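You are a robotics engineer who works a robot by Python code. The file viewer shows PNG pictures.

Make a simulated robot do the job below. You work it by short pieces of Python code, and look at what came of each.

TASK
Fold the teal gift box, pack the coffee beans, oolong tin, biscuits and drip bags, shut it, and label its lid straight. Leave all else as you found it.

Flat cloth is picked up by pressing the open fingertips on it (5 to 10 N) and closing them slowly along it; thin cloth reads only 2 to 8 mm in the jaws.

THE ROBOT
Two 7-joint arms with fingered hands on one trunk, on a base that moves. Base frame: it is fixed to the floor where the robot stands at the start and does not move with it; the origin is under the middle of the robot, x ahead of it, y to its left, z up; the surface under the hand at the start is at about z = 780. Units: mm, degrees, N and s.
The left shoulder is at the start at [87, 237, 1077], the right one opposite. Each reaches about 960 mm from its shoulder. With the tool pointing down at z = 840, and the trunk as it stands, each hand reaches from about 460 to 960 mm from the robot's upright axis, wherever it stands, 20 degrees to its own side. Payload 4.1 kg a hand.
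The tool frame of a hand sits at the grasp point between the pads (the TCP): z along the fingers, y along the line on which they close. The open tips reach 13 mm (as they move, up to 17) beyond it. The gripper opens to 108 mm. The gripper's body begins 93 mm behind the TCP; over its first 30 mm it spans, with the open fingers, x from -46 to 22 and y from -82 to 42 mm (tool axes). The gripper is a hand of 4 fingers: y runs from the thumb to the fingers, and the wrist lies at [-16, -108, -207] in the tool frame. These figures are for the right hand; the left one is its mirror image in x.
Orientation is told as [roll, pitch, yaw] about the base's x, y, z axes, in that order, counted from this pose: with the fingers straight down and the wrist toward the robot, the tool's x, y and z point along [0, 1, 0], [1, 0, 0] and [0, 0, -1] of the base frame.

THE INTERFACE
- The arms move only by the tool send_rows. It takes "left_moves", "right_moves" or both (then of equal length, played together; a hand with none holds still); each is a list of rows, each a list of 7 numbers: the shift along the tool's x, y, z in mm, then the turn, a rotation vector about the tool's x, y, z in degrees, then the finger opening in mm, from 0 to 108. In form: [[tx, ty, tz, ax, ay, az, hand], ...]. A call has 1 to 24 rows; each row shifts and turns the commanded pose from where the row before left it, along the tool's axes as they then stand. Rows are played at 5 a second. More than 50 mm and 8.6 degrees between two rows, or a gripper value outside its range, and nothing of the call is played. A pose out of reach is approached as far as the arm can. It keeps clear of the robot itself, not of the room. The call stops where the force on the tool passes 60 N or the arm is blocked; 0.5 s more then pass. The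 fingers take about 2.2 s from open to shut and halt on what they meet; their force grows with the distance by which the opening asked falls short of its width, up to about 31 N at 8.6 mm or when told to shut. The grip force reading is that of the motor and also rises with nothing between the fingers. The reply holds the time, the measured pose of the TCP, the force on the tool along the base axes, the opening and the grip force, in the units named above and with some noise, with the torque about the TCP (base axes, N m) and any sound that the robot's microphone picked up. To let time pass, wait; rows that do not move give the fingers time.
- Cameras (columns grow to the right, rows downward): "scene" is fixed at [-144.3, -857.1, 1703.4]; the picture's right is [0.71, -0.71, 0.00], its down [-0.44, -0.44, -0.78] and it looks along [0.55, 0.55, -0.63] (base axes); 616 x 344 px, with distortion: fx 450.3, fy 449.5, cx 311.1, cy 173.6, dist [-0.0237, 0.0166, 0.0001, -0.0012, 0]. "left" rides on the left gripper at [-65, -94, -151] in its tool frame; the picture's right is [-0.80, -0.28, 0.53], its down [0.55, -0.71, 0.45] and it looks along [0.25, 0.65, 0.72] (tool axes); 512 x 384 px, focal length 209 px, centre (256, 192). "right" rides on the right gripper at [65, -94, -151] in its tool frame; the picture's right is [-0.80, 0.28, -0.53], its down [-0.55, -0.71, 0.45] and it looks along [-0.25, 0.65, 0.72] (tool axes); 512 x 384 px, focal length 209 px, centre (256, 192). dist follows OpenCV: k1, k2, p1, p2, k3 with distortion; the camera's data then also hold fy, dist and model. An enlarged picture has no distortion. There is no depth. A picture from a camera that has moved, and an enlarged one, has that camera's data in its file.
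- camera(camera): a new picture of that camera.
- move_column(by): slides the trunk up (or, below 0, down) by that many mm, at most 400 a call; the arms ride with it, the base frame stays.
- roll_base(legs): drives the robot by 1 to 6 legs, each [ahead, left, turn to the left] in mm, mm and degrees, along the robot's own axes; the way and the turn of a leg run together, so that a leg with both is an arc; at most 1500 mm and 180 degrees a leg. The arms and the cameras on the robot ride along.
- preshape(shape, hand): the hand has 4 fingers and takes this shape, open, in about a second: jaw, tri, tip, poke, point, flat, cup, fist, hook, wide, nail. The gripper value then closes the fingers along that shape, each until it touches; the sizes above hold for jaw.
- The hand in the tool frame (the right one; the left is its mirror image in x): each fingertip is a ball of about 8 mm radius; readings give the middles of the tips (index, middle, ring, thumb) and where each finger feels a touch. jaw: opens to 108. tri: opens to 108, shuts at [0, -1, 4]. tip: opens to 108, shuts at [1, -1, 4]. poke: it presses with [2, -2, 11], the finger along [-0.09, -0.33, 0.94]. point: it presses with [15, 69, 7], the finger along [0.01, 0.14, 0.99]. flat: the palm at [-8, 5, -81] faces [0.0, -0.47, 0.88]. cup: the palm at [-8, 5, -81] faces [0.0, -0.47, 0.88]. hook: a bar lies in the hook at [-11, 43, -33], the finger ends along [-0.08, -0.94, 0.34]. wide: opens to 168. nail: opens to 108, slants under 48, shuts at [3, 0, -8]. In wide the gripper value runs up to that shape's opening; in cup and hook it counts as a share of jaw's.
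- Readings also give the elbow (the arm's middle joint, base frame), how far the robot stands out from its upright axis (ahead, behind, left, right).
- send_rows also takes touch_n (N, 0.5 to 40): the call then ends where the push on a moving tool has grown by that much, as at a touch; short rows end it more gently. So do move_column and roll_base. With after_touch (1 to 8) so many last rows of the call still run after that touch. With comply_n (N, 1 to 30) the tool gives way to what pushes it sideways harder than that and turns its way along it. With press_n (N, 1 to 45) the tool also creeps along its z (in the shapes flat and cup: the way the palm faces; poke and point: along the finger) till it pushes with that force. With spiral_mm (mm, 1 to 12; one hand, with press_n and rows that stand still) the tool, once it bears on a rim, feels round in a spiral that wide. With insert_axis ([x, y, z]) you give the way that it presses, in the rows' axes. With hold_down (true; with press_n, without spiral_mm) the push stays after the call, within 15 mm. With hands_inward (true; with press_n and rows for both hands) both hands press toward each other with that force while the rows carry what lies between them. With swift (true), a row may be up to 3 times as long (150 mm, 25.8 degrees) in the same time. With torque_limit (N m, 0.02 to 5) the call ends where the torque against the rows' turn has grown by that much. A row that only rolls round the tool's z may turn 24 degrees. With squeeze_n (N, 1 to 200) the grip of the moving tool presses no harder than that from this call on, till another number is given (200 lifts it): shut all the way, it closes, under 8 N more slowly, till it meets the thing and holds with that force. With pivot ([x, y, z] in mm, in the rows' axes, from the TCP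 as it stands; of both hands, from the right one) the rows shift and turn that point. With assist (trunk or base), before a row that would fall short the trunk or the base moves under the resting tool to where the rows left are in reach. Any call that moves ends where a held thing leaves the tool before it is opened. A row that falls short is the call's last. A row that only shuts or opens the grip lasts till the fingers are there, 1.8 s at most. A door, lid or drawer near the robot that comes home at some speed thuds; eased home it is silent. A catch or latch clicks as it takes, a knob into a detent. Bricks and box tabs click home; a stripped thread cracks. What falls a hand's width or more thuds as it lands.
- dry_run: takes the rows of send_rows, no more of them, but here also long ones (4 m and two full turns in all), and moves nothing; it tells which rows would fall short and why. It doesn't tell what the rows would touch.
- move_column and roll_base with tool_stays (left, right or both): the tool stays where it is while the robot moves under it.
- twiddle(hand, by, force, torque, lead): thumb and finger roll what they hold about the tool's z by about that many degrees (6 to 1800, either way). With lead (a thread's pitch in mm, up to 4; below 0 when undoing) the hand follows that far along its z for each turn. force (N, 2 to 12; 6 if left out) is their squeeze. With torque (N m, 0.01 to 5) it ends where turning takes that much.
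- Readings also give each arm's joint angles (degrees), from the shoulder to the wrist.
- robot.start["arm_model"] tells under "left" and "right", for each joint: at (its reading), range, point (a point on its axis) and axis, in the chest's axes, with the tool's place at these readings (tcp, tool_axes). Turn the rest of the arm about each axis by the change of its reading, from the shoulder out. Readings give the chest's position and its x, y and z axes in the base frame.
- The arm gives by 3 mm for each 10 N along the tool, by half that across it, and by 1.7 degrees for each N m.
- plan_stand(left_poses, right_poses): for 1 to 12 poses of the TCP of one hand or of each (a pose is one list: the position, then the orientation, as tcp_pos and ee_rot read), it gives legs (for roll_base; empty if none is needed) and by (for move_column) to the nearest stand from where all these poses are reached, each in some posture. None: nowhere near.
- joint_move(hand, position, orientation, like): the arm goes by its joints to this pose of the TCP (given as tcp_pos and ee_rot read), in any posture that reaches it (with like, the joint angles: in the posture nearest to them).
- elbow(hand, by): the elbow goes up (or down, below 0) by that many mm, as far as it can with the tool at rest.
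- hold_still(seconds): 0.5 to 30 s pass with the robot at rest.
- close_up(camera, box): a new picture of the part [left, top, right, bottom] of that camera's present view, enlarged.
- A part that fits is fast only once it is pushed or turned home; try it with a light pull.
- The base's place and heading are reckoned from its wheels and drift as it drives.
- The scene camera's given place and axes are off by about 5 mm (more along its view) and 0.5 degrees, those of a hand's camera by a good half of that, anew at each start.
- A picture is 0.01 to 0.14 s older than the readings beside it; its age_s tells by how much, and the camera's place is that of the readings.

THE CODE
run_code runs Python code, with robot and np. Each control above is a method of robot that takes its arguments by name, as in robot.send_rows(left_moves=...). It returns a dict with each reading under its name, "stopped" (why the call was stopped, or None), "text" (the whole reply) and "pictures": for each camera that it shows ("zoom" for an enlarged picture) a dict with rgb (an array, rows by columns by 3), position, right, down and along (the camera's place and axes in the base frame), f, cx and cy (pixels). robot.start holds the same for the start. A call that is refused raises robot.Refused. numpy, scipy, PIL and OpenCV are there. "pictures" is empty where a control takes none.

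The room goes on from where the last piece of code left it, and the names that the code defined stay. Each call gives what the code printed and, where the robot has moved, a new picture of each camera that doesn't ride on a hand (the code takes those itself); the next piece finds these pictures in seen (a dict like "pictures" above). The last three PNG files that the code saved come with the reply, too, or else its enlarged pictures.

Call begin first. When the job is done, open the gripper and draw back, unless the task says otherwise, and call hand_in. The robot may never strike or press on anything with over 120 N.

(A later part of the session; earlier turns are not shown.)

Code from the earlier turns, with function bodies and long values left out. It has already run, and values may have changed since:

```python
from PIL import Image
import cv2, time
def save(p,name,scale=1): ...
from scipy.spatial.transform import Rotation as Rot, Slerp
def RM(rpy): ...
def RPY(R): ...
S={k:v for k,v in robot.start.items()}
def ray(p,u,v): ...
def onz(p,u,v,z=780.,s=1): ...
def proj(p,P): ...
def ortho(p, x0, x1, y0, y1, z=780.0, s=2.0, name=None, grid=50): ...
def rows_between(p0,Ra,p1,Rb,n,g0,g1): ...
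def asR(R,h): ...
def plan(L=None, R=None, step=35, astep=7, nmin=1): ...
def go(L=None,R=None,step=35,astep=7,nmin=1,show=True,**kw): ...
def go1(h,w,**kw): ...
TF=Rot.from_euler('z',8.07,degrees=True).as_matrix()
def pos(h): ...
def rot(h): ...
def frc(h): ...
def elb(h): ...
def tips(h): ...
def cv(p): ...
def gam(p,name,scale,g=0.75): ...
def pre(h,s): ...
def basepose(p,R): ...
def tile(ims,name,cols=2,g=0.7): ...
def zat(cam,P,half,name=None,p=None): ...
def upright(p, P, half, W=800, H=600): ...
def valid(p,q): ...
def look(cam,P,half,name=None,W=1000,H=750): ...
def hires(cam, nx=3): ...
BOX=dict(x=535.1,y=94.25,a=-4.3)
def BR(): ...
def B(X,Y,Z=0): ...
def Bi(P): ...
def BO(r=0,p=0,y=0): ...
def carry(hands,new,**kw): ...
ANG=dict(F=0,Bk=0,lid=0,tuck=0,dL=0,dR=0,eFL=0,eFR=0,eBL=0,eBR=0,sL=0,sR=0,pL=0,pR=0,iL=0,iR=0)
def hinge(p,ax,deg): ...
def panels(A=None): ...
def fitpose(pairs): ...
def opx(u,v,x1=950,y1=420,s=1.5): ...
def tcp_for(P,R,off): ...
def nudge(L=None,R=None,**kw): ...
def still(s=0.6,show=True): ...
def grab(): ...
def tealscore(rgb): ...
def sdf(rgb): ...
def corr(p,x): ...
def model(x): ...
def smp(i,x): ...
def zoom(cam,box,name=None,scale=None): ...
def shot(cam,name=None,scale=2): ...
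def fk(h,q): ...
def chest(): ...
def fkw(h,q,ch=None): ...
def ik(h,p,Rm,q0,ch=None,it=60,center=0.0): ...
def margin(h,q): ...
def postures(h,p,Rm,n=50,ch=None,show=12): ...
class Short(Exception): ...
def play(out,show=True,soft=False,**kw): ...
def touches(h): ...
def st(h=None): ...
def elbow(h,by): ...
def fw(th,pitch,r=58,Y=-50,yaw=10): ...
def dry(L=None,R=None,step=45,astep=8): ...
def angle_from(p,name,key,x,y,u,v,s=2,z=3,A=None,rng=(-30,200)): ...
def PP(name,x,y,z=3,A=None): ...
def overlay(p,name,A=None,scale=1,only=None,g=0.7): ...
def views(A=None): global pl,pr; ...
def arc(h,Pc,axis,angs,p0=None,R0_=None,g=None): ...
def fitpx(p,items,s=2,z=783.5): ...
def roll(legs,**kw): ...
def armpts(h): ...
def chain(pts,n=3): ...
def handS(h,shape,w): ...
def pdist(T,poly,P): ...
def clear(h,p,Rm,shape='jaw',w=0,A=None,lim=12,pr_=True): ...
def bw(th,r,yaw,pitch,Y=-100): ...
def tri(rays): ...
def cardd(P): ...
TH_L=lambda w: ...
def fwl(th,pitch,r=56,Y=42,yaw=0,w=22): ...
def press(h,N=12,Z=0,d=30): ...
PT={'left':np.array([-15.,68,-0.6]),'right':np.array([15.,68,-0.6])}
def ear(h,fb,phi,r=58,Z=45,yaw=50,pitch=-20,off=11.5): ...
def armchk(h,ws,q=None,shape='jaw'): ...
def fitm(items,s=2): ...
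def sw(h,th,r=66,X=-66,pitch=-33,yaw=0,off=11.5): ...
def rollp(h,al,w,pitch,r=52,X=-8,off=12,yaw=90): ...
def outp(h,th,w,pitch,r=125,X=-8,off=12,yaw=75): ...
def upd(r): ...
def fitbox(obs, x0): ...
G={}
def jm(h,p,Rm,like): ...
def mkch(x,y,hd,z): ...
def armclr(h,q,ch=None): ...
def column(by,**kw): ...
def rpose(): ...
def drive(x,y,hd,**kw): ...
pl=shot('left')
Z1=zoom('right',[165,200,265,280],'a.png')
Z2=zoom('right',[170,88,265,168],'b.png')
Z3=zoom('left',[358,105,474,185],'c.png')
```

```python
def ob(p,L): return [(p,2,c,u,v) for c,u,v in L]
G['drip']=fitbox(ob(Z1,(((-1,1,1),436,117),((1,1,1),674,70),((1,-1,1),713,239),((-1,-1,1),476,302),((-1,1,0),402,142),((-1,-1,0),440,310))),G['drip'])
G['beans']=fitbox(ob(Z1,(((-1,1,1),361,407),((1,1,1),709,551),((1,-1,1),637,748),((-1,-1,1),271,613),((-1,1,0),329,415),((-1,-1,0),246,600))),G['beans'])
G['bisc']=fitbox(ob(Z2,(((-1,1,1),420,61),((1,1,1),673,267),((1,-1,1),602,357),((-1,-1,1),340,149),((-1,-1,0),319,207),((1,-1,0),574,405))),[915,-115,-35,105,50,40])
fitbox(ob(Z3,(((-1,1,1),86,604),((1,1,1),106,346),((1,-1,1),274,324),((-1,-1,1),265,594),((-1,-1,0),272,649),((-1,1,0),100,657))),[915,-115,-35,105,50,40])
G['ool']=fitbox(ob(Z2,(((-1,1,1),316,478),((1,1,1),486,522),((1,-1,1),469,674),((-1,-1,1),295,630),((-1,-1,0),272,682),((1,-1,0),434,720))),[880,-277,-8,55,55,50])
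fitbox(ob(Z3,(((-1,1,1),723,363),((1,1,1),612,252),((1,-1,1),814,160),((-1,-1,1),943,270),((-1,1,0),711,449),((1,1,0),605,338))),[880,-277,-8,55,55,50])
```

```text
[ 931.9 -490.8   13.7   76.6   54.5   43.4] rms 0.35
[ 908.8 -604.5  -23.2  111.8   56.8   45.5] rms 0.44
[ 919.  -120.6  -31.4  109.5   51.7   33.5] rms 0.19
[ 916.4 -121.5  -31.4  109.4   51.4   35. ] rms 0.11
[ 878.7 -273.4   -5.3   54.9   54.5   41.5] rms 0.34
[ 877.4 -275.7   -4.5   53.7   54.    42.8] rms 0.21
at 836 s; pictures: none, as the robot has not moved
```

```python
def gpose(k,dz=0,depth=14,yaw=None,off=-5):
    g=G[k]; Rm=RM([0,0,g[2]+90 if yaw is None else yaw]); return (np.array([g[0],g[1],780.5+g[5]-depth+4+dz])-Rm[:,0]*off,Rm)
ws=[(*gpose('beans',330),82),(*gpose('beans',140),82),(*gpose('beans',0),82)]
q=armchk('right',ws); dry(R=ws)
back=[(*gpose('beans',330),82),([760,-330,1160],[0,0,75]),([560,-280,1160],[0,0,85]),(B(-12,46,190),BO(0,0,90)),(B(-12,46,37),BO(0,0,90))]
armchk('right',ws+back)
print(np.array(S['left_elbow']),pos('left'))
```

```text
q [ 65  92 -62 104 111 -52 -19] e0.000 mg 40 card 189 tbl 484 lwall 1192 bwall 82 elb [ 597. -908. 1374.]
   q [ 52  83 -70 100 102 -34 -23] e0.000 mg 44 card 103 tbl 294 lwall 1192 bwall 82 elb [ 620. -894. 1299.]
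   q [ 43  70 -72  87 102 -26 -33] e0.000 mg 57 card 66 tbl 154 lwall 1192 bwall 82 elb [ 635. -861. 1214.]
DRY: every row is in reach
   q [ 65  92 -62 104 111 -52 -19] e0.000 mg 40 card 189 tbl 484 lwall 1192 bwall 82 elb [ 597. -908. 1374.]
   q [ 52  83 -70 100 102 -34 -23] e0.000 mg 44 card 103 tbl 294 lwall 1192 bwall 82 elb [ 620. -894. 1299.]
   q [ 43  70 -72  87 102 -26 -33] e0.000 mg 57 card 66 tbl 154 lwall 1192 bwall 82 elb [ 635. -861. 1214.]
   q [ 66  92 -63 104 112 -52 -20] e0.000 mg 40 card 189 tbl 484 lwall 1192 bwall 82 elb [ 597. -907. 1376.]
   q [ 79  68 -68 124  81 -54  27] e0.000 mg 20 card 105 tbl 498 lwall 916 bwall 228 elb [ 692. -778. 1356.]
   q [ 83  56 -69 144  66 -63  54] e0.071 mg 0 card 225 tbl 496 lwall 863 bwall 250 elb [ 718. -698. 1348.]
   q [ 79   3 -85  88  49 -52  47] e0.000 mg 26 card 142 tbl 308 lwall 546 bwall 341 elb [ 627. -392. 1211.]
   q [ 66  -5 -94  71  40 -39  44] e0.000 mg 18 card 130 tbl 155 lwall 546 bwall 389 elb [ 579. -393. 1121.]
[ 128.1  198.  1379.8] [ 597.6   113.83 1259.3 ]
at 836 s; pictures: scene
```

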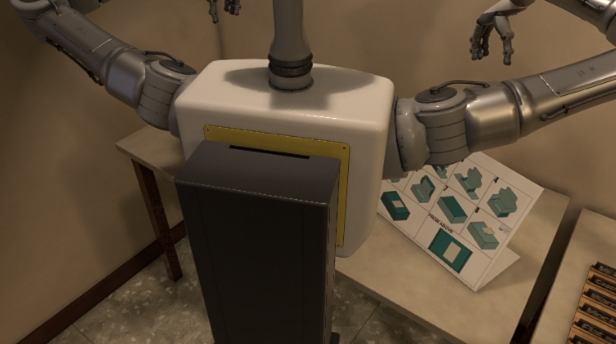

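```python
go(L=([470,270,1180],[0,0,-10],60))
go(R=ws[:2],step=25)
elbow('right',40); print(armclr('right',S['right_joint angles']))
def drawbox(p,k,name,scale=2):
    g=G[k]; a=np.radians(g[2]); Rz=np.array([[np.cos(a),-np.sin(a),0],[np.sin(a),np.cos(a),0],[0,0,1]])
    im=cv2.resize((255*(p['rgb']/255.)**.7).astype(np.uint8),None,fx=scale,fy=scale,interpolation=cv2.INTER_CUBIC)
    for z in (0,1):
        Q=np.array([[g[0],g[1],780.5]+Rz@[sx*g[3]/2,sy*g[4]/2,z*g[5]] for sx,sy in ((1,1),(1,-1),(-1,-1),(-1,1))])
        cv2.polylines(im,[np.round((proj(p,Q)+.5)*scale-.5).astype(np.int32)],True,(60,255,255) if z else (60,120,255),1,cv2.LINE_AA)
    Image.fromarray(im).save(name)
pr=shot('right'); drawbox(pr,'beans','b.png')
```

```text
L p [ 469.7  272.  1179.3] rpy [ -0.2  -0.3 -10. ] F [ 0.7 -0.8 -0.2] w 59.2 gf 0.1 j [ 50 103 -47 101 119 -55 -23] elb [  49.  163. 1398.] T -
R p [ 904.9 -603.5  954.9] rpy [-0.1 -0.1 67. ] F [ 0.2 -0.  -0.2] w 83.4 gf 0.0 j [ 50  82 -68 100 102 -33 -24] elb [ 620. -896. 1302.] T -
R p [ 904.7 -604.4  951.8] rpy [-0.1 -0.1 67. ] F [-0.9 -0.7 -0.6] w 83.4 gf 0.1 j [ 63  83 -86 100 109 -27 -28] elb [ 630. -881. 1335.] T -
(np.float64(100.69917427643273), np.float64(83.61027262249445), array([ 629.87, -881.7 , 1335.08]))
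at 842 s; pictures: scene, b.png
```

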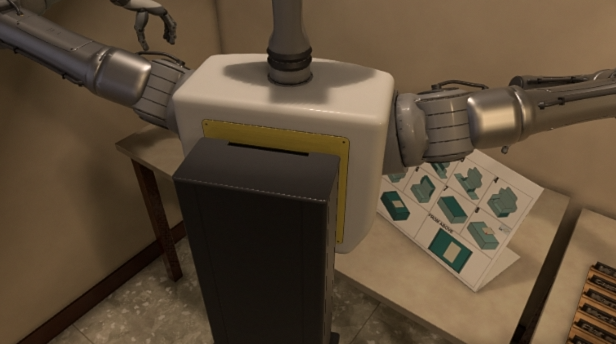

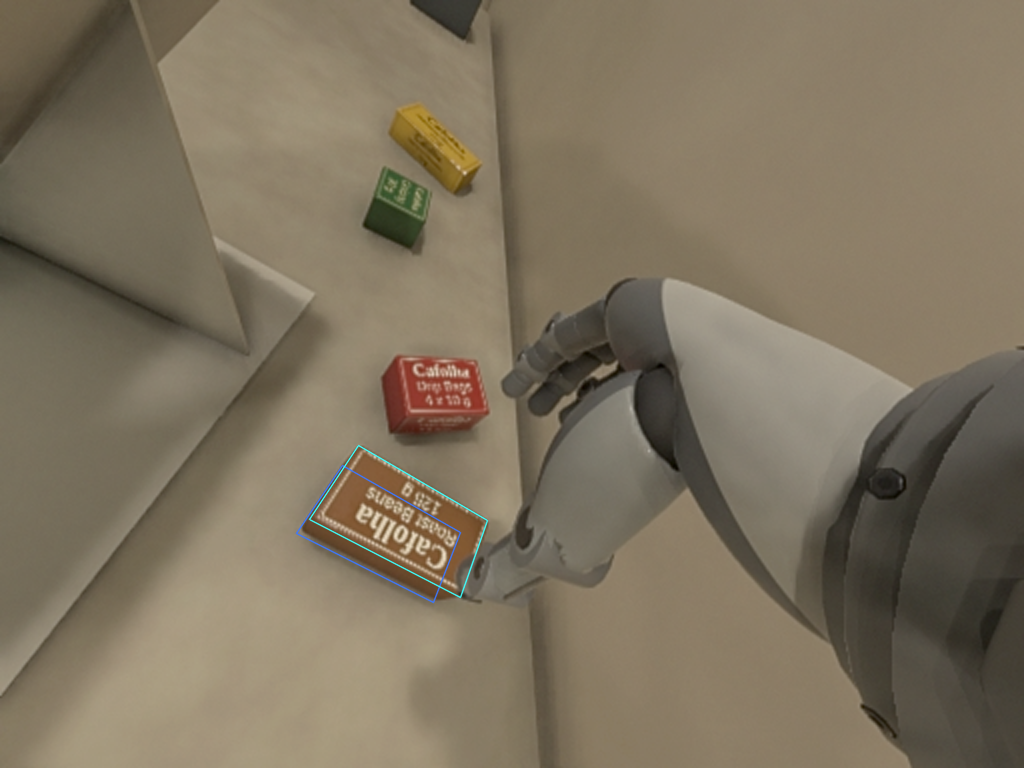

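```python
G['beans'][0]+=2
go(R=(*gpose('beans',50),80),step=20); print(armclr('right',S['right_joint angles'])[0])
go(R=(*gpose('beans',0),80),step=8,touch_n=4); print(armclr('right',S['right_joint angles'])[0])
go(R=(None,None,0),squeeze_n=10); still(0.6)
nudge(R=[0,0,60],step=10); still(0.6)
pr=shot('right','b.png')
```

```text
R p [ 905.5 -602.9  867.6] rpy [-0.1 -0.1 67. ] F [-0.7  0.2  0.1] w 77.9 gf 0.1 j [ 57  77 -87  93 110 -21 -33] elb [ 645. -863. 1281.] T -
89.63015215551829
R p [ 907.6 -601.7  815.9] rpy [ 0.1 -0.  66.6] F [0.1 0.8 0.3] w 77.9 gf 0.2 j [ 52  71 -84  87 112 -20 -38] elb [ 651. -852. 1241.] T -
79.74188611267354
R p [ 907.6 -601.7  816.3] rpy [ 0.   0.  66.7] F [1.2 0.6 0.1] w 53.0 gf 9.9 j [ 52  71 -84  87 112 -20 -38] elb [ 651. -852. 1241.] T  [[7.2, 29.1, 3.8], [-10.5, 29.3, 3.9], [-27.7, 28.0, -0.2], [-2.6, -28.4, 2.4]]
L p [ 469.9  269.7 1180. ] rpy [  0.1  -0.  -10.1] F [ 0.4 -0.1 -0.3] w 59.2 gf 0.1 j [ 52 103 -48 102 118 -54 -23] elb [  50.  159. 1401.] T -
R p [ 907.6 -601.7  816.3] rpy [ 0.   0.  66.7] F [0.6 0.  0.3] w 52.8 gf 10.3 j [ 52  71 -84  87 112 -21 -38] elb [ 651. -852. 1241.] T  [[7.7, 30.0, 3.2], [-9.6, 28.8, 3.4], [-27.8, 28.2, 0.0], [-3.4, -29.4, 3.1]]
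R p [ 906.1 -601.7  876.1] rpy [ 0.   0.  66.7] F [-0.6 -0.6 -2. ] w 52.3 gf 9.8 j [ 57  77 -86  93 109 -22 -31] elb [ 647. -864. 1286.] T  [[8.9, 29.6, 3.8], [-9.3, 29.1, 4.6], [-28.6, 27.4, -0.2], [-2.6, -29.0, 3.0]]
L p [ 470.1  269.6 1180.1] rpy [  0.1  -0.  -10.1] F [-0.1 -0.8  0. ] w 59.2 gf 0.2 j [ 51 103 -48 102 118 -54 -23] elb [  49.  163. 1404.] T -
R p [ 906.4 -601.7  876.4] rpy [ 0.   0.  66.6] F [ 0.1 -1.  -1.6] w 52.3 gf 9.7 j [ 57  77 -86  93 109 -22 -32] elb [ 647. -864. 1286.] T  [[9.2, 29.2, 4.5], [-10.3, 28.5, 4.3], [-27.1, 28.1, 0.5], [-3.6, -28.9, 3.2]]
at 851 s; pictures: scene, b.png
```

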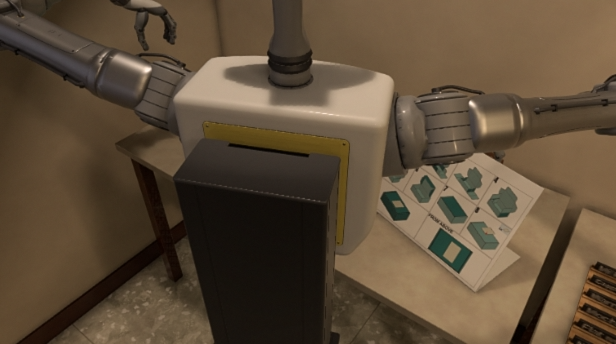

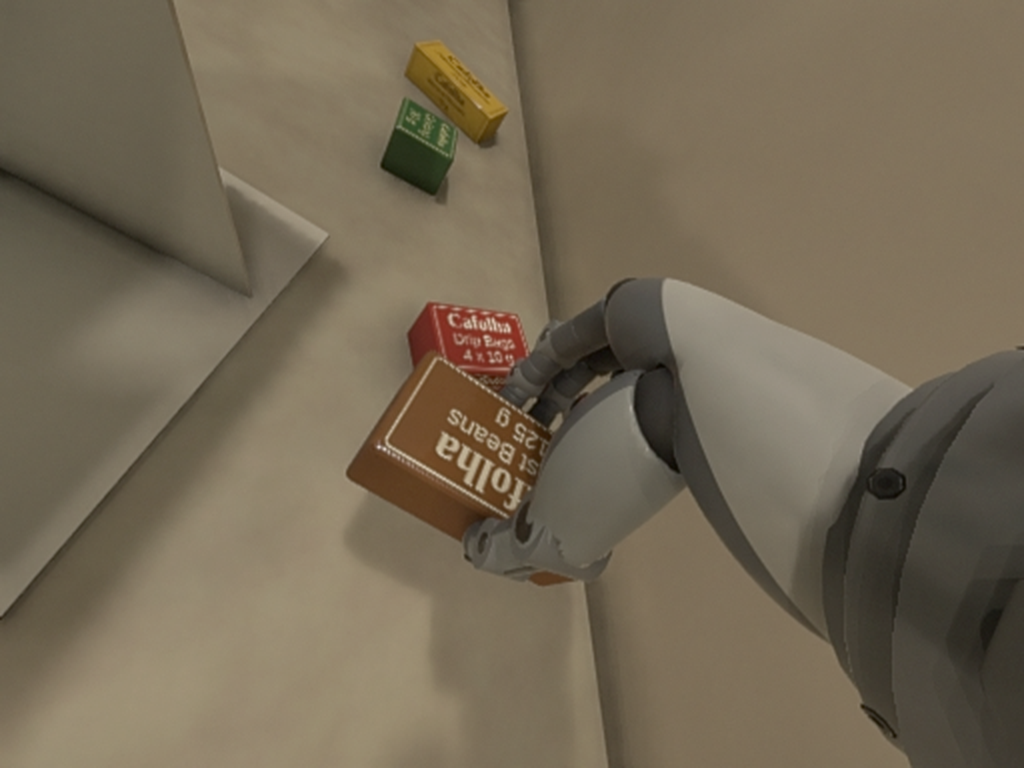

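```python
def over(Xb,Yb): return [([800,-250,1175],[0,0,75]),([620,-40,1175],[0,0,85]),(B(Xb-5,Yb,385),BO(0,0,90)),(B(Xb-5,Yb,140),BO(0,0,90))]
ws=[([pos('right')[0],pos('right')[1],1170],None)]+over(-14,40)
armchk('right',[(ws[0][0],rot('right'))]+ws[1:])
if dry(R=ws): go(R=ws,step=30)
ANG['tuck']=15
views()
```

```text
q [ 81  93 -78 103 117 -50 -21] e0.000 mg 41 card 203 tbl 508 lwall 1191 bwall 80 elb [ 596. -900. 1411.]
   q [ 93  58 -83 110  87 -47  25] e0.000 mg 34 card 160 tbl 513 lwall 836 bwall 188 elb [ 711. -693. 1408.]
   q [101  27 -83 101  78 -49  42] e0.000 mg 43 card 290 tbl 513 lwall 623 bwall 279 elb [ 689. -486. 1410.]
   q [106  12 -82  97  73 -50  51] e0.000 mg 35 card 308 tbl 503 lwall 552 bwall 332 elb [ 636. -393. 1408.]
   q [ 84   2 -99  86  46 -40  59] e0.000 mg 25 card 164 tbl 258 lwall 552 bwall 343 elb [ 625. -379. 1235.]
DRY: every row is in reach
R p [489.2  31.8 920.1] rpy [ 0.2 -0.1 89.8] F [ 0.   1.  -1.2] w 53.0 gf 10.3 j [ 82   2 -98  87  45 -41  58] elb [ 627. -386. 1231.] T  [[9.0, 27.8, 4.9], [-9.2, 28.0, 3.9], [-27.9, 28.1, 0.9], [-2.4, -29.4, 2.6]]
at 861 s; pictures: scene, a.png, b.png
```

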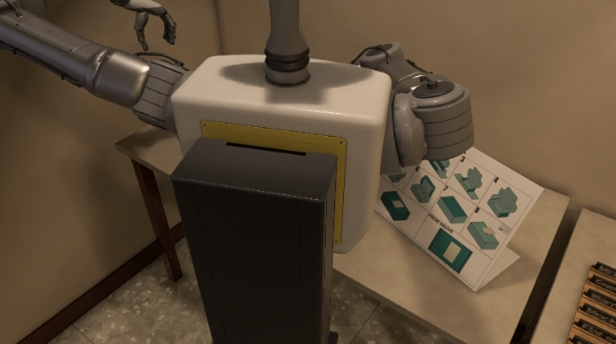

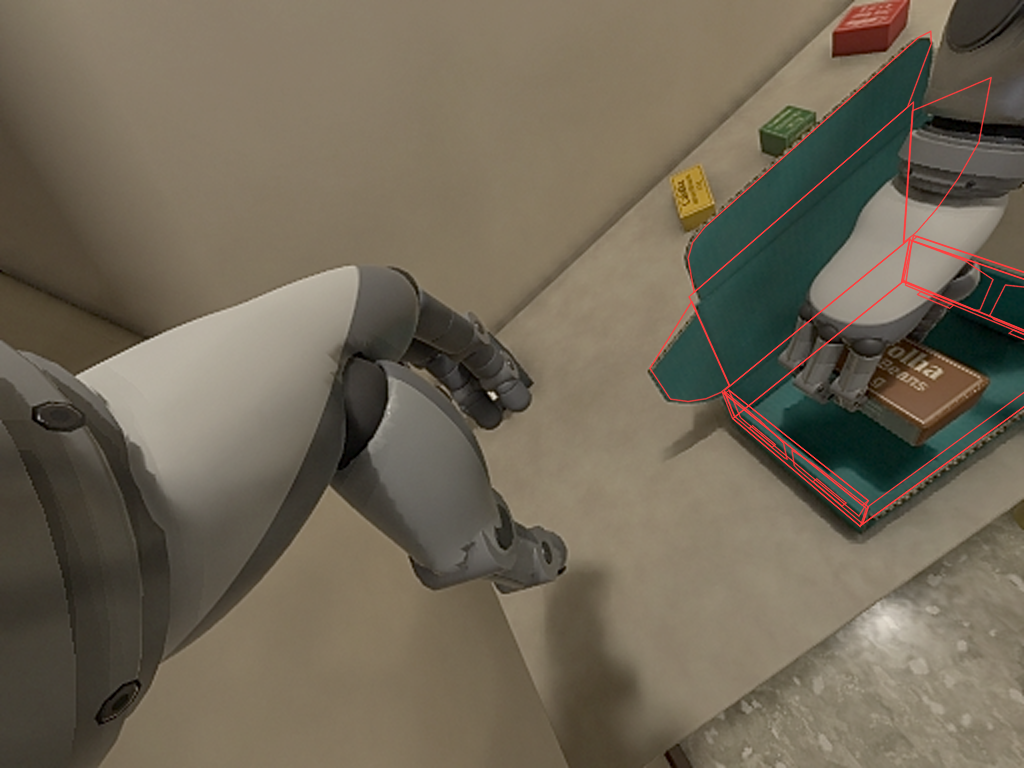

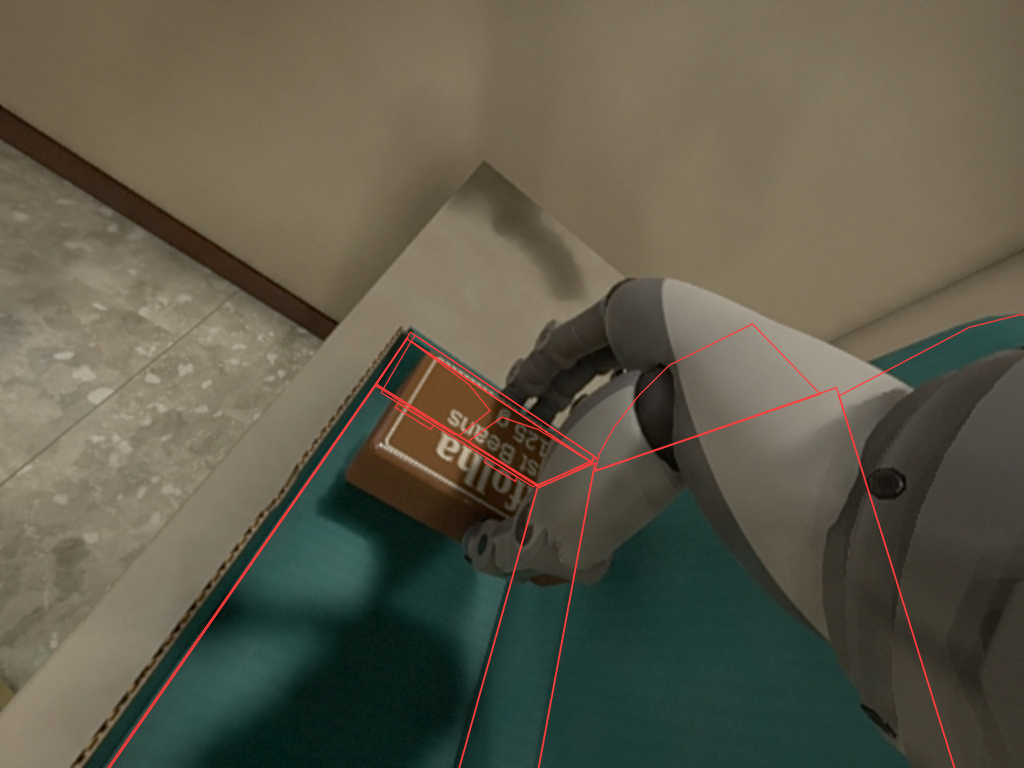

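```python
elbow('right',40)
go(R=(B(-16,42,62),BO(0,0,90)),step=12,touch_n=3)
if not S['stopped']: go(R=(B(-16,42,30),BO(0,0,90)),step=4,touch_n=2.5)
print(Bi(pos('right')))
views()
```

```text
R p [489.1  32.2 920. ] rpy [ 0.1 -0.1 89.8] F [ 0.6 -0.6 -2. ] w 53.0 gf 9.9 j [  90    2 -106   87   45  -34   68] elb [ 623. -370. 1274.] T  [[8.8, 28.3, 3.8], [-9.5, 28.1, 4.1], [-26.5, 27.9, 0.2], [-3.8, -29.1, 3.1]]
R p [489.   31.7 842.4] rpy [ 0.1 -0.1 89.8] F [-0.2  1.6 -1.2] w 53.0 gf 9.9 j [  78   -2 -106   78   39  -34   62] elb [ 605. -376. 1191.] T  [[9.3, 27.2, 3.4], [-9.0, 27.9, 4.3], [-26.4, 27.9, -0.2], [-3.2, -28.7, 3.4]]
R p [488.1  29.9 819.1] rpy [ 0.1  0.2 90.2] F [ 0.9  0.5 -1.2] w 52.9 gf 10.4 j [  71   -3 -101   74   39  -36   54] elb [ 594. -389. 1152.] T  [[9.5, 28.2, 3.9], [-8.5, 28.2, 3.9], [-27.3, 28.4, 0.1], [-3.2, -28.9, 2.8]]
  STOPPED: stopped in row 8 (right hand): the force on the tool changed by as muc
[-16.87  39.87  39.1 ]
at 869 s; pictures: scene, a.png, b.png
```

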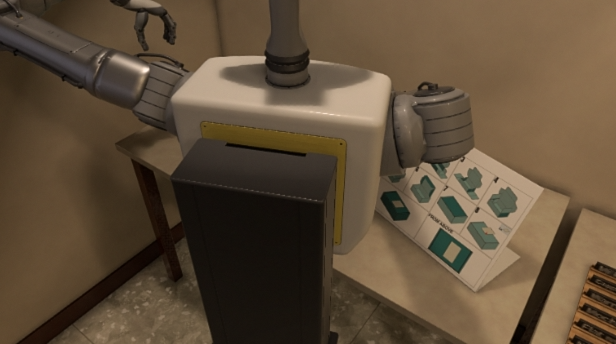

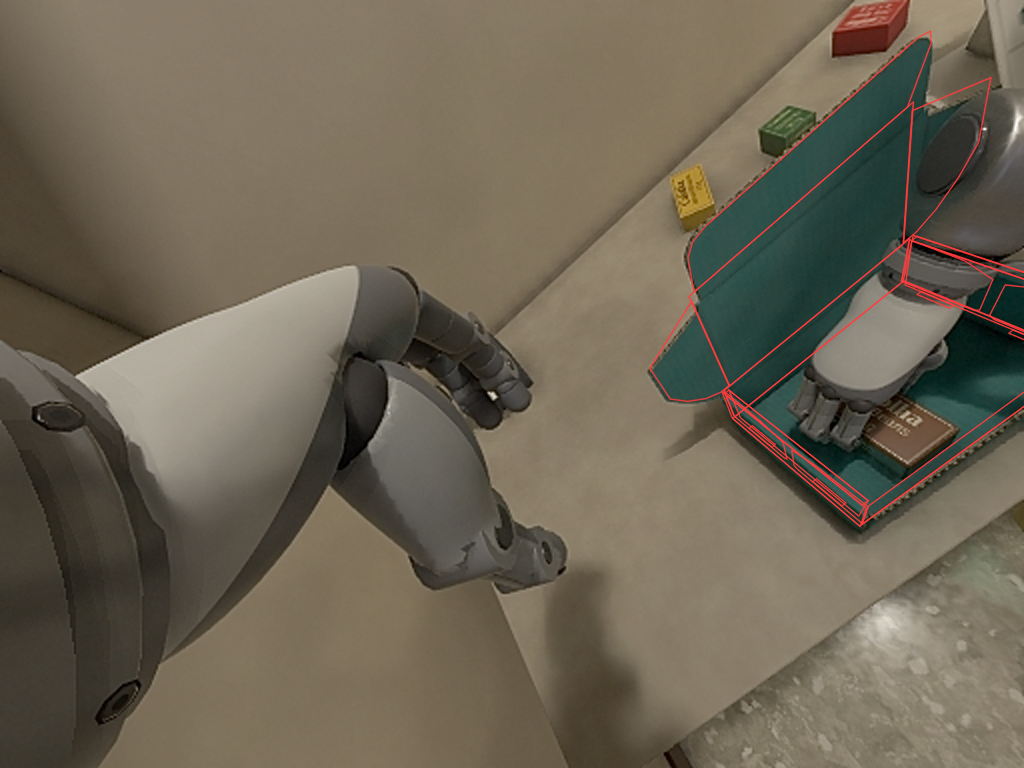

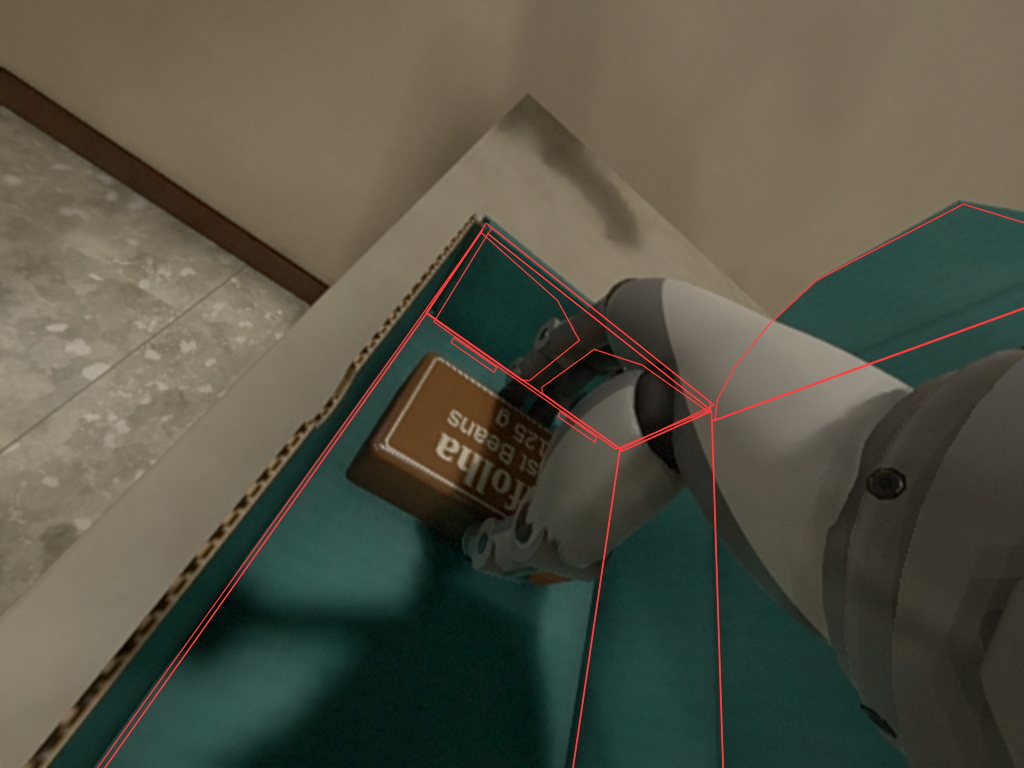

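```python
nudge(R=[0,0,2],show=False); nudge(R=[10,4,0],step=5,show=False); nudge(R=[0,0,-8],step=3,touch_n=2)
print(Bi(pos('right')))
go(R=(None,None,70),nmin=3); still(0.5,False)
nudge(R=[0,0,62],step=12)
Rp=BO(0,-22,90)
go(R=(B(-11,-14,95),Rp,4)); 
clear('right',B(-11,-14,30),Rp,'jaw',4,lim=15)
go(R=(B(-11,-14,30),Rp,4),step=10,touch_n=3)
go(R=(B(-11,28,30),Rp,4),step=4,touch_n=4)
go(R=(B(-11,10,30),Rp,4),step=10); go(R=(B(-11,0,140),BO(0,-5,90),4),step=20)
views()
```

```text
R p [498.9  33.9 819.4] rpy [ 0.1  0.2 90.2] F [-0.1 -2.  -0.3] w 53.0 gf 9.6 j [  71   -3 -101   72   41  -35   52] elb [ 592. -386. 1154.] T  [[8.6, 28.4, 3.9], [-9.2, 28.0, 4.7], [-26.8, 28.8, 0.5], [-2.9, -29.9, 3.3]]
  STOPPED: stopped in row 3 (right hand): the force on the tool changed by as muc
[-6.1 43.9 39.4]
R p [498.8  33.9 819.6] rpy [ 0.1  0.2 90.1] F [-0.2 -0.4 -1. ] w 69.8 gf 0.0 j [  71   -3 -101   72   41  -35   52] elb [ 592. -386. 1154.] T -
R p [499.   34.9 881.3] rpy [ 0.1  0.1 90.1] F [-0.5  0.4  0.2] w 69.9 gf 0.2 j [ 77   0 -97  81  44 -40  53] elb [ 616. -386. 1189.] T -
R p [493.5 -23.8 875. ] rpy [ -0.  -21.8  90.1] F [-0.3 -0.2 -0.1] w 26.7 gf 0.0 j [ 52  13 -90  94  -1 -34  63] elb [ 619. -522. 1066.] T -
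  clr r thb/base:12
R p [492.7 -24.9 810.3] rpy [  0.  -21.9  90.1] F [-0.1  0.2  0.6] w 3.6 gf 0.1 j [ 45  10 -90  84  -6 -26  61] elb [ 584. -526. 1028.] T  [-, [-9.5, 33.6, -5.1], -, -]
R p [495.2  18.3 809.8] rpy [ -0.3 -22.1  89.8] F [-0.2 -1.3  0.4] w 4.6 gf 0.0 j [ 47   4 -88  75  -4 -24  60] elb [ 566. -489. 1033.] T  [-, [-8.8, 33.3, -4.7], -, -]
R p [493.2  -0.4 810. ] rpy [  0.3 -22.3  89.9] F [ 0.7 -0.3  0.7] w 4.5 gf 0.1 j [ 47   6 -89  78  -6 -24  62] elb [ 576. -506. 1035.] T -
R p [493.9  -8.6 919.9] rpy [ 0.  -4.7 90. ] F [-0.1 -0.7  0.5] w 4.5 gf 0.0 j [ 76  10 -96  97  32 -44  62] elb [ 653. -436. 1198.] T -
at 885 s; pictures: scene, a.png, b.png
```

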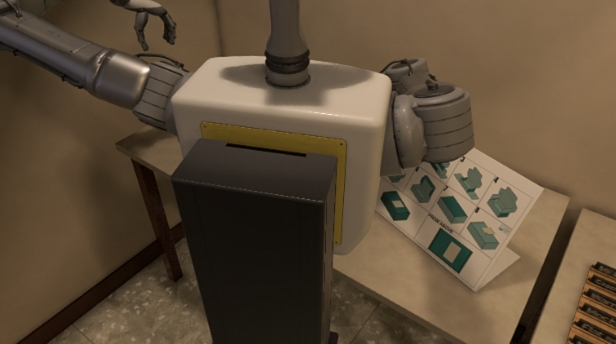

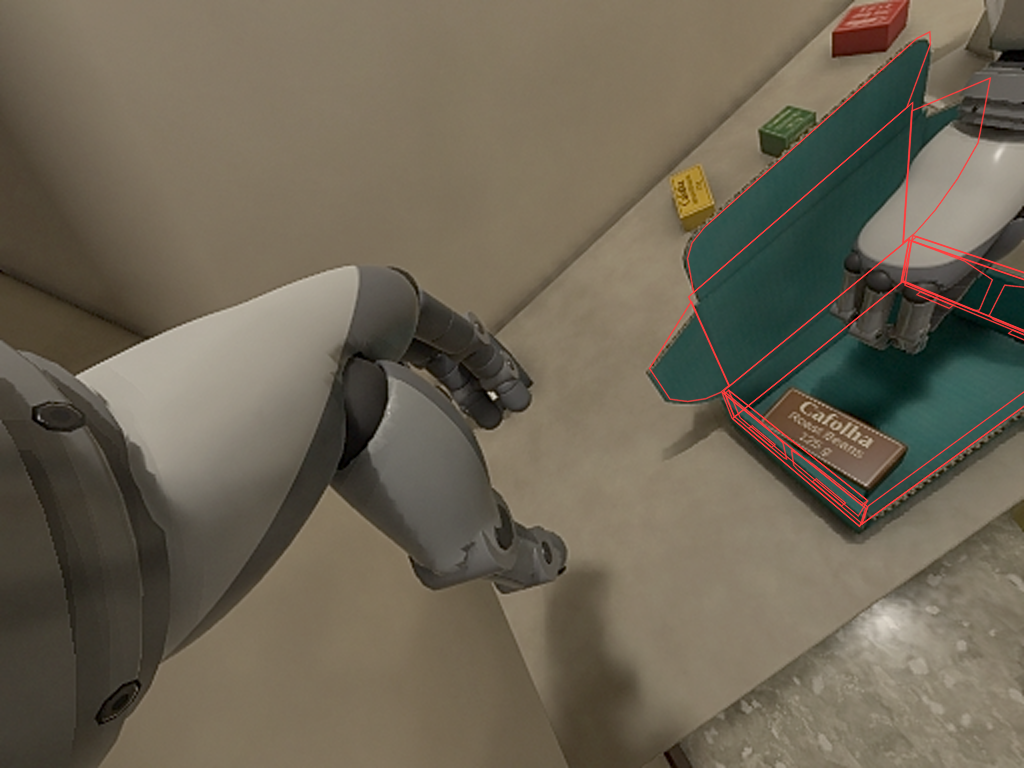

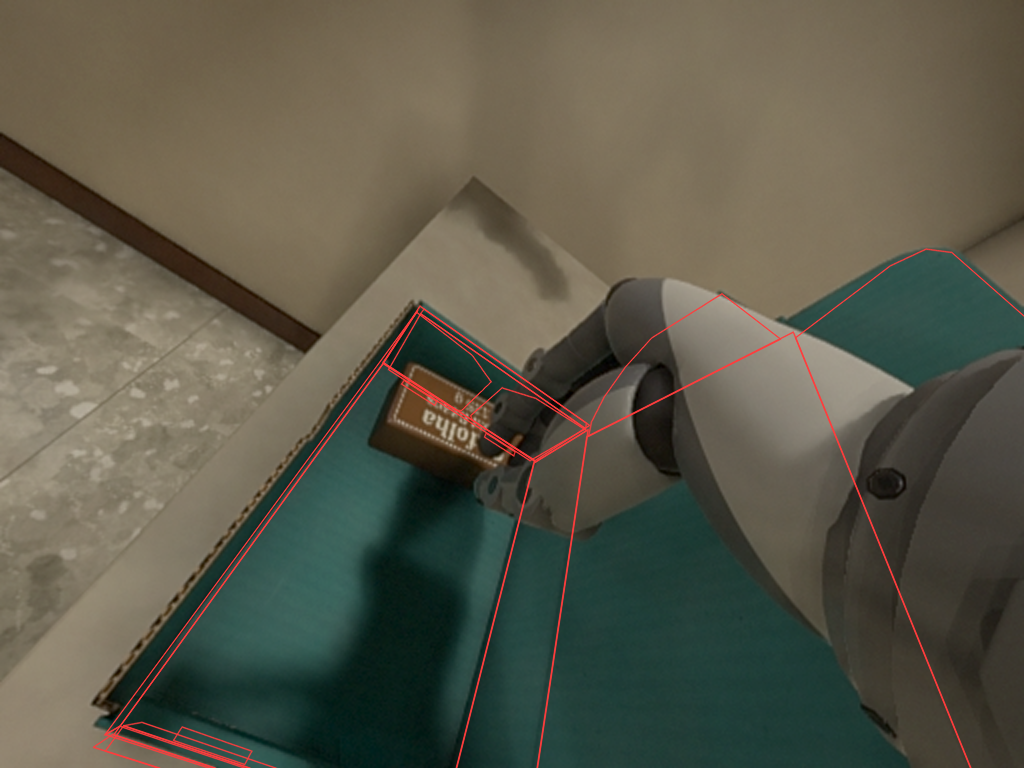

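```python
for uv in ((792,389),(908,448),(869,492)): print(Bi(onz(pl,*uv,783.5+44,2)).round(1))
for uv in ((412,362),(389,425)): print(Bi(onz(pr,*uv,783.5+44,2)).round(1))
def guard(out):
    for h,rows in out.items():
        q=np.array(S[h+'_joint angles']); p=pos(h).copy(); Rm=rot(h).copy(); worst=[1e9]*3
        sp=np.vstack(list(handS(h,'jaw',60).values()))
        tot=sum(np.linalg.norm(r[:3])+3*np.linalg.norm(r[3:6]) for r in rows)
        if tot<25: continue
        acc=0
        for i,r in enumerate(rows):
            p=p+Rm@np.array(r[:3]); Rm=Rm@Rot.from_rotvec(np.radians(r[3:6])).as_matrix(); acc+=np.linalg.norm(r[:3])+3*np.linalg.norm(r[3:6])
            if acc<40 and i<len(rows)-1: continue
            acc=0; q,e,pts=ik(h,p,Rm,q,it=6)
            arm=np.array(chain([np.r_[pts[k],rr] for k,rr in ((2,65),(3,72),(4,55),(5,55),(6,48))],4))
            al=np.vstack([arm,np.c_[p+sp[:,:3]@Rm.T,sp[:,3]]])
            v=[(cardd(al[:,:3])-al[:,3]).min(),640-(al[:,1]+al[:,3]).max(),1040-(al[:,0]+al[:,3]).max()]
            worst=np.minimum(worst,v)
        if min(worst)<22: raise Short(f'guard {h}: card/leftwall/backwall {np.round(worst)}')
def go(L=None,R=None,step=35,astep=7,nmin=1,show=True,check=True,**kw):
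    out=plan(L,R,step,astep,nmin)
    if check: guard(out)
    return play(out,show=show,**kw)
ws=[(B(-11,0,385),BO(0,0,90),78),([640,-60,1175],[0,0,88],78),([800,-220,1175],[0,0,85],78),(*gpose('ool',130,off=0),78)]
armchk('right',ws+[(*gpose('ool',0,off=0),78)])
```

```text
[47.5 67.8 47.5]
[-61.6  51.1  47.5]
[-71.  105.3  47.5]
[-64.1 105.1  47.5]
[-54.3  47.   47.5]
   q [104  18 -82 106  70 -52  54] e0.000 mg 38 card 297 tbl 503 lwall 592 bwall 309 elb [ 659. -426. 1407.]
   q [100  31 -82 102  82 -48  34] e0.000 mg 42 card 284 tbl 513 lwall 643 bwall 271 elb [ 697. -509. 1407.]
   q [ 92  53 -79 102  97 -48   8] e0.000 mg 42 card 182 tbl 513 lwall 803 bwall 183 elb [ 715. -660. 1398.]
   q [ 73  47 -84  85  94 -35 -13] e0.000 mg 59 card 41 tbl 280 lwall 857 bwall 105 elb [ 720. -662. 1265.]
   q [ 63  37 -84  69  96 -30 -26] e0.000 mg 60 card 14 tbl 150 lwall 857 bwall 105 elb [ 702. -625. 1181.]
at 885 s; pictures: none, as the robot has not moved
```

```python
print(Bi(onz(pr,416,301,858,2)),Bi(onz(pr,95,722,860,2)),Bi(onz(pl,862,533,781,2)))
BOX['y']+=3; BOX['x']-=1
pre('right','point'); still(0.8,False)
Rp=BO(0,-18,90)
w=lambda X,Y,Z:(tcp_for(B(X,Y,Z),Rp,PT['right']),Rp,None)
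clear('right',*w(18,80,55)[:2],'point',lim=15); clear('right',*w(18,66,55)[:2],'point',lim=15)
go(R=w(18,82,110),step=20); go(R=w(18,82,68),step=10)
go(R=w(18,82,48),step=3,touch_n=2.5); print(Bi(tips('right')))
nudge(R=[0,0,-2.5]); nudge(R=[0,-13,0],step=3); nudge(R=[0,0,60],step=15)
look('left',B(0,60,40),130,'a.png'); pl=shot('left'); pr=shot('right'); overlay(pr,'b.png',scale=2)
```

```text
[-86.8  130.29  78.  ] [ -86.67 -121.25   80.  ] [-88.48 129.39   1.  ]
right point w 0.0 [[14.5, 69.6, -1.1], [-11.0, -8.5, -54.7], [-27.1, -11.1, -63.7], [10.7, 37.4, -29.2]]
  clr r ring/Bk:13 ring/lid:14 palm/lid:9 wrist/lid:3 wrist/dR:-9
  clr r ring/Bk:13 ring/lid:14 palm/lid:9 wrist/lid:6 wrist/dR:-11
R p [537.7  11.5 869.6] rpy [ -0.4 -17.7  90.2] F [-0.4  0.4  0.1] w 0.0 gf 0.0 j [ 60  10 -92  84  11 -29  60] elb [ 628. -478. 1105.] T -
R p [537.4  10.3 824.5] rpy [  0.2 -18.3  89.6] F [-0.3  0.1 -0.7] w 0.0 gf 0.0 j [ 54   8 -91  78   7 -24  59] elb [ 606. -488. 1072.] T -
R p [537.4  11.  811.5] rpy [  0.4 -18.5  90. ] F [-0.2  0.1  2.2] w 103.8 gf 0.0 j [ 53   7 -91  75   6 -22  58] elb [ 597. -487. 1063.] T  [[14.8, 65.6, 4.7], -, -, -]
  STOPPED: stopped in row 7 (right hand): the force on the tool changed by as muc
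[[ 18.33  82.83  53.52]
 [ 45.    -8.94  86.73]
 [ 60.85 -13.71  92.51]
 [ 22.35  42.41  70.02]]
R p [537.   10.  808.8] rpy [  0.1 -18.6  90.1] F [0.5 0.4 3.9] w 0.2 gf 0.1 j [ 53   7 -91  75   6 -22  57] elb [ 598. -485. 1063.] T  [[14.6, 67.0, 3.5], -, -, -]
R p [536.9  -1.2 810. ] rpy [  0.1 -18.6  90.2] F [-0.5  2.1  3.2] w 0.2 gf 0.0 j [ 52   8 -91  77   5 -23  57] elb [ 602. -498. 1059.] T  [[14.7, 66.8, 4.6], -, -, -]
R p [538.2  -2.8 867.9] rpy [  0.1 -18.1  90.3] F [-0.3  0.   0.6] w 103.7 gf 0.1 j [ 58  12 -91  87  10 -30  58] elb [ 632. -497. 1098.] T -
at 896 s; pictures: scene, a.png, b.png
```

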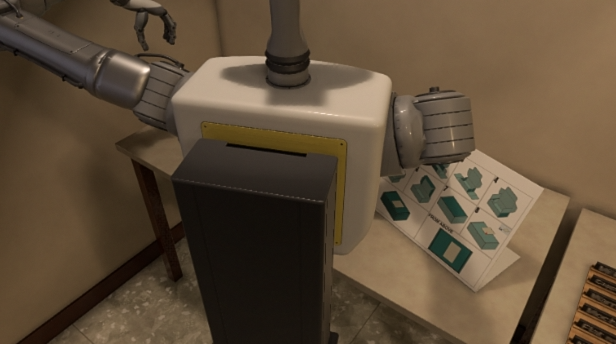

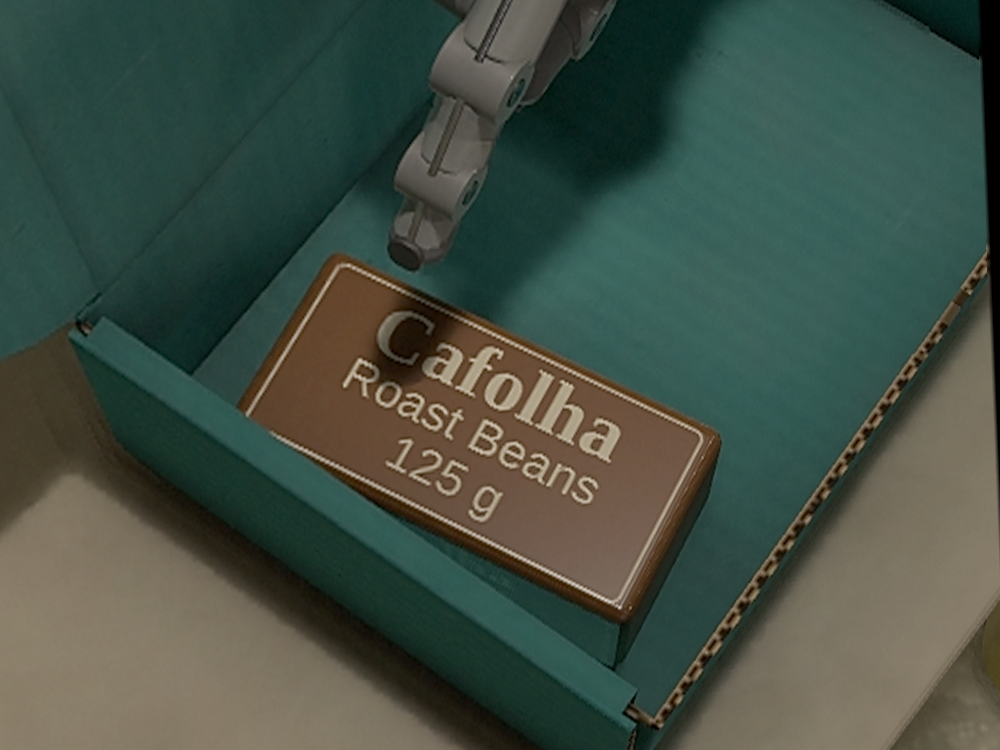

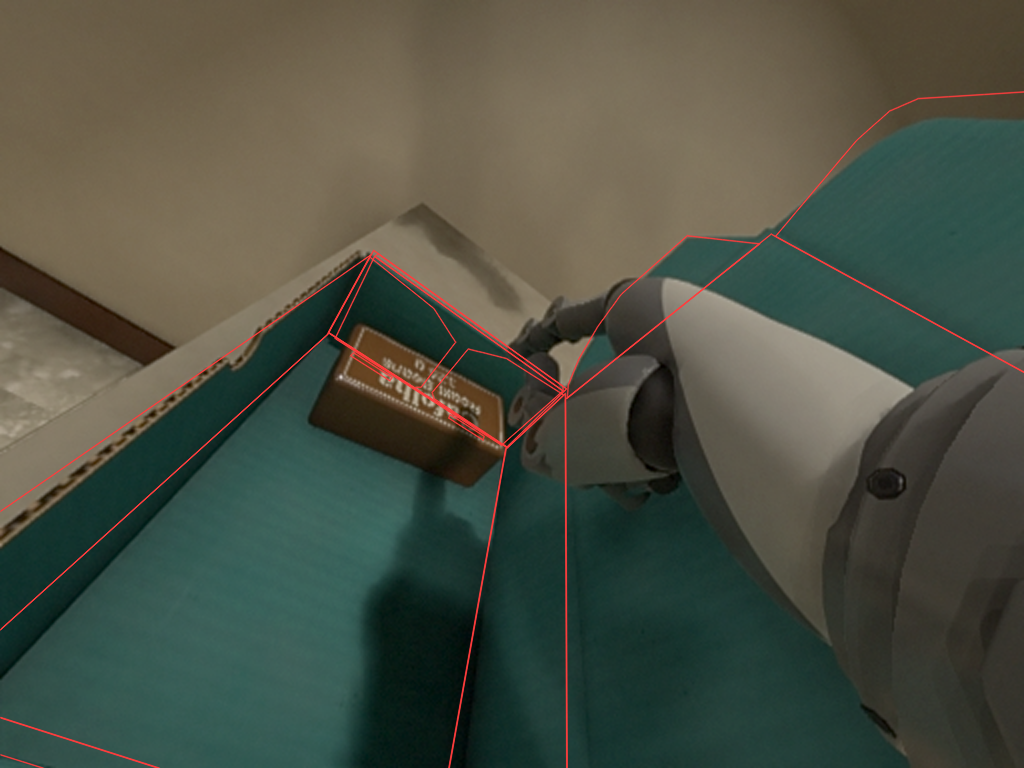

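```python
st()
print(BOX, ANG)
views(ANG)
import inspect
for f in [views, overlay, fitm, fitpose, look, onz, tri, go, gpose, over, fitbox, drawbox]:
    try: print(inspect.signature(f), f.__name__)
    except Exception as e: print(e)
```

```text
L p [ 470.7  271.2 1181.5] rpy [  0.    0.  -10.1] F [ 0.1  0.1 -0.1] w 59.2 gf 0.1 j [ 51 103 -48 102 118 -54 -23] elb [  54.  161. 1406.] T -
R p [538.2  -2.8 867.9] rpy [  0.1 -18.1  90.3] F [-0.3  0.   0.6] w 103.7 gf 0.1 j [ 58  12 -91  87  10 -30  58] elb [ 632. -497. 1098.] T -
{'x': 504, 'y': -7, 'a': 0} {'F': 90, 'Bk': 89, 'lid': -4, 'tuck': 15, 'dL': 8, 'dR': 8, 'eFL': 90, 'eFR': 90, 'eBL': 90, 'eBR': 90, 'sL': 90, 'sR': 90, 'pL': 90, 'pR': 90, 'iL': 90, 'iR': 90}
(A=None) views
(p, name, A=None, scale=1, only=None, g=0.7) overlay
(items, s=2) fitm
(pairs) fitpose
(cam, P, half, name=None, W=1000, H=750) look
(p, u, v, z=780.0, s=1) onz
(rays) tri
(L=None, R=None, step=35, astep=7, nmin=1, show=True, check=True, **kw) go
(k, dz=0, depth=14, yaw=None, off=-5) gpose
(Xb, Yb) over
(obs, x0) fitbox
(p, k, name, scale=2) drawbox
at 896 s; pictures: a.png, b.png
```

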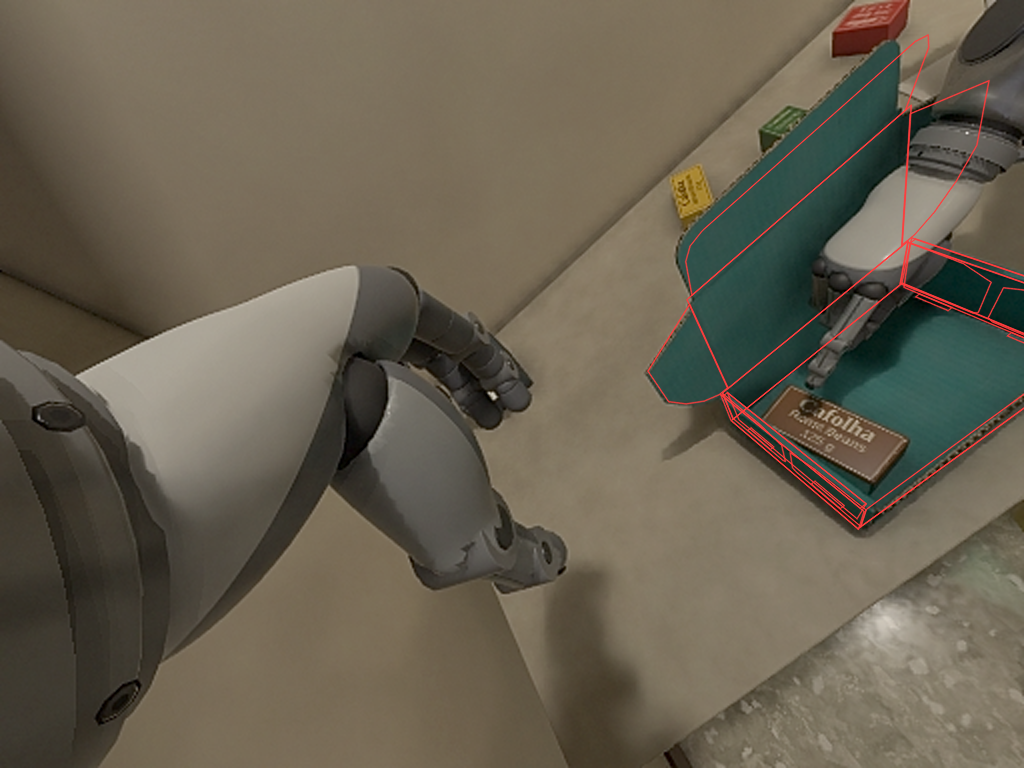

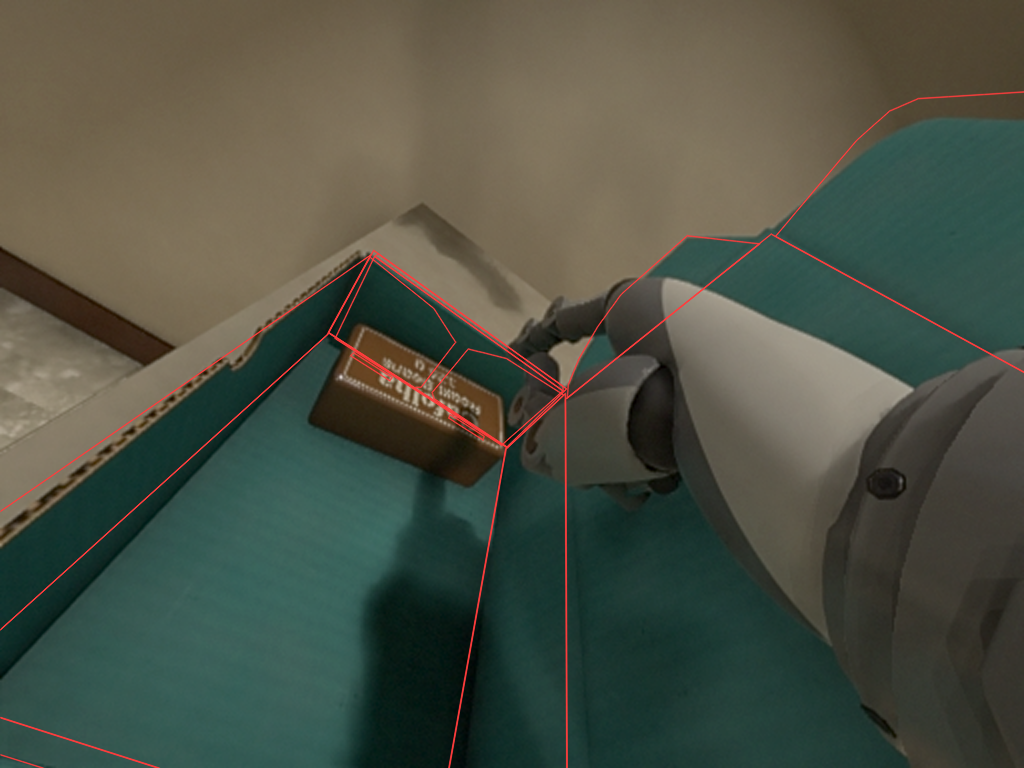

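```python
p=pos('right');R=rot('right')
go(R=[(p+[-25,0,15],R,104),(p+[-45,0,80],R,104)])
views(ANG)
```

```text
R p [492.1  -1.5 947.8] rpy [ -0.  -18.1  90.2] F [-0.7 -0.3 -0.1] w 103.7 gf 0.0 j [ 65  12 -90 100  14 -42  63] elb [ 650. -481. 1135.] T -
at 897 s; pictures: scene, a.png, b.png
```

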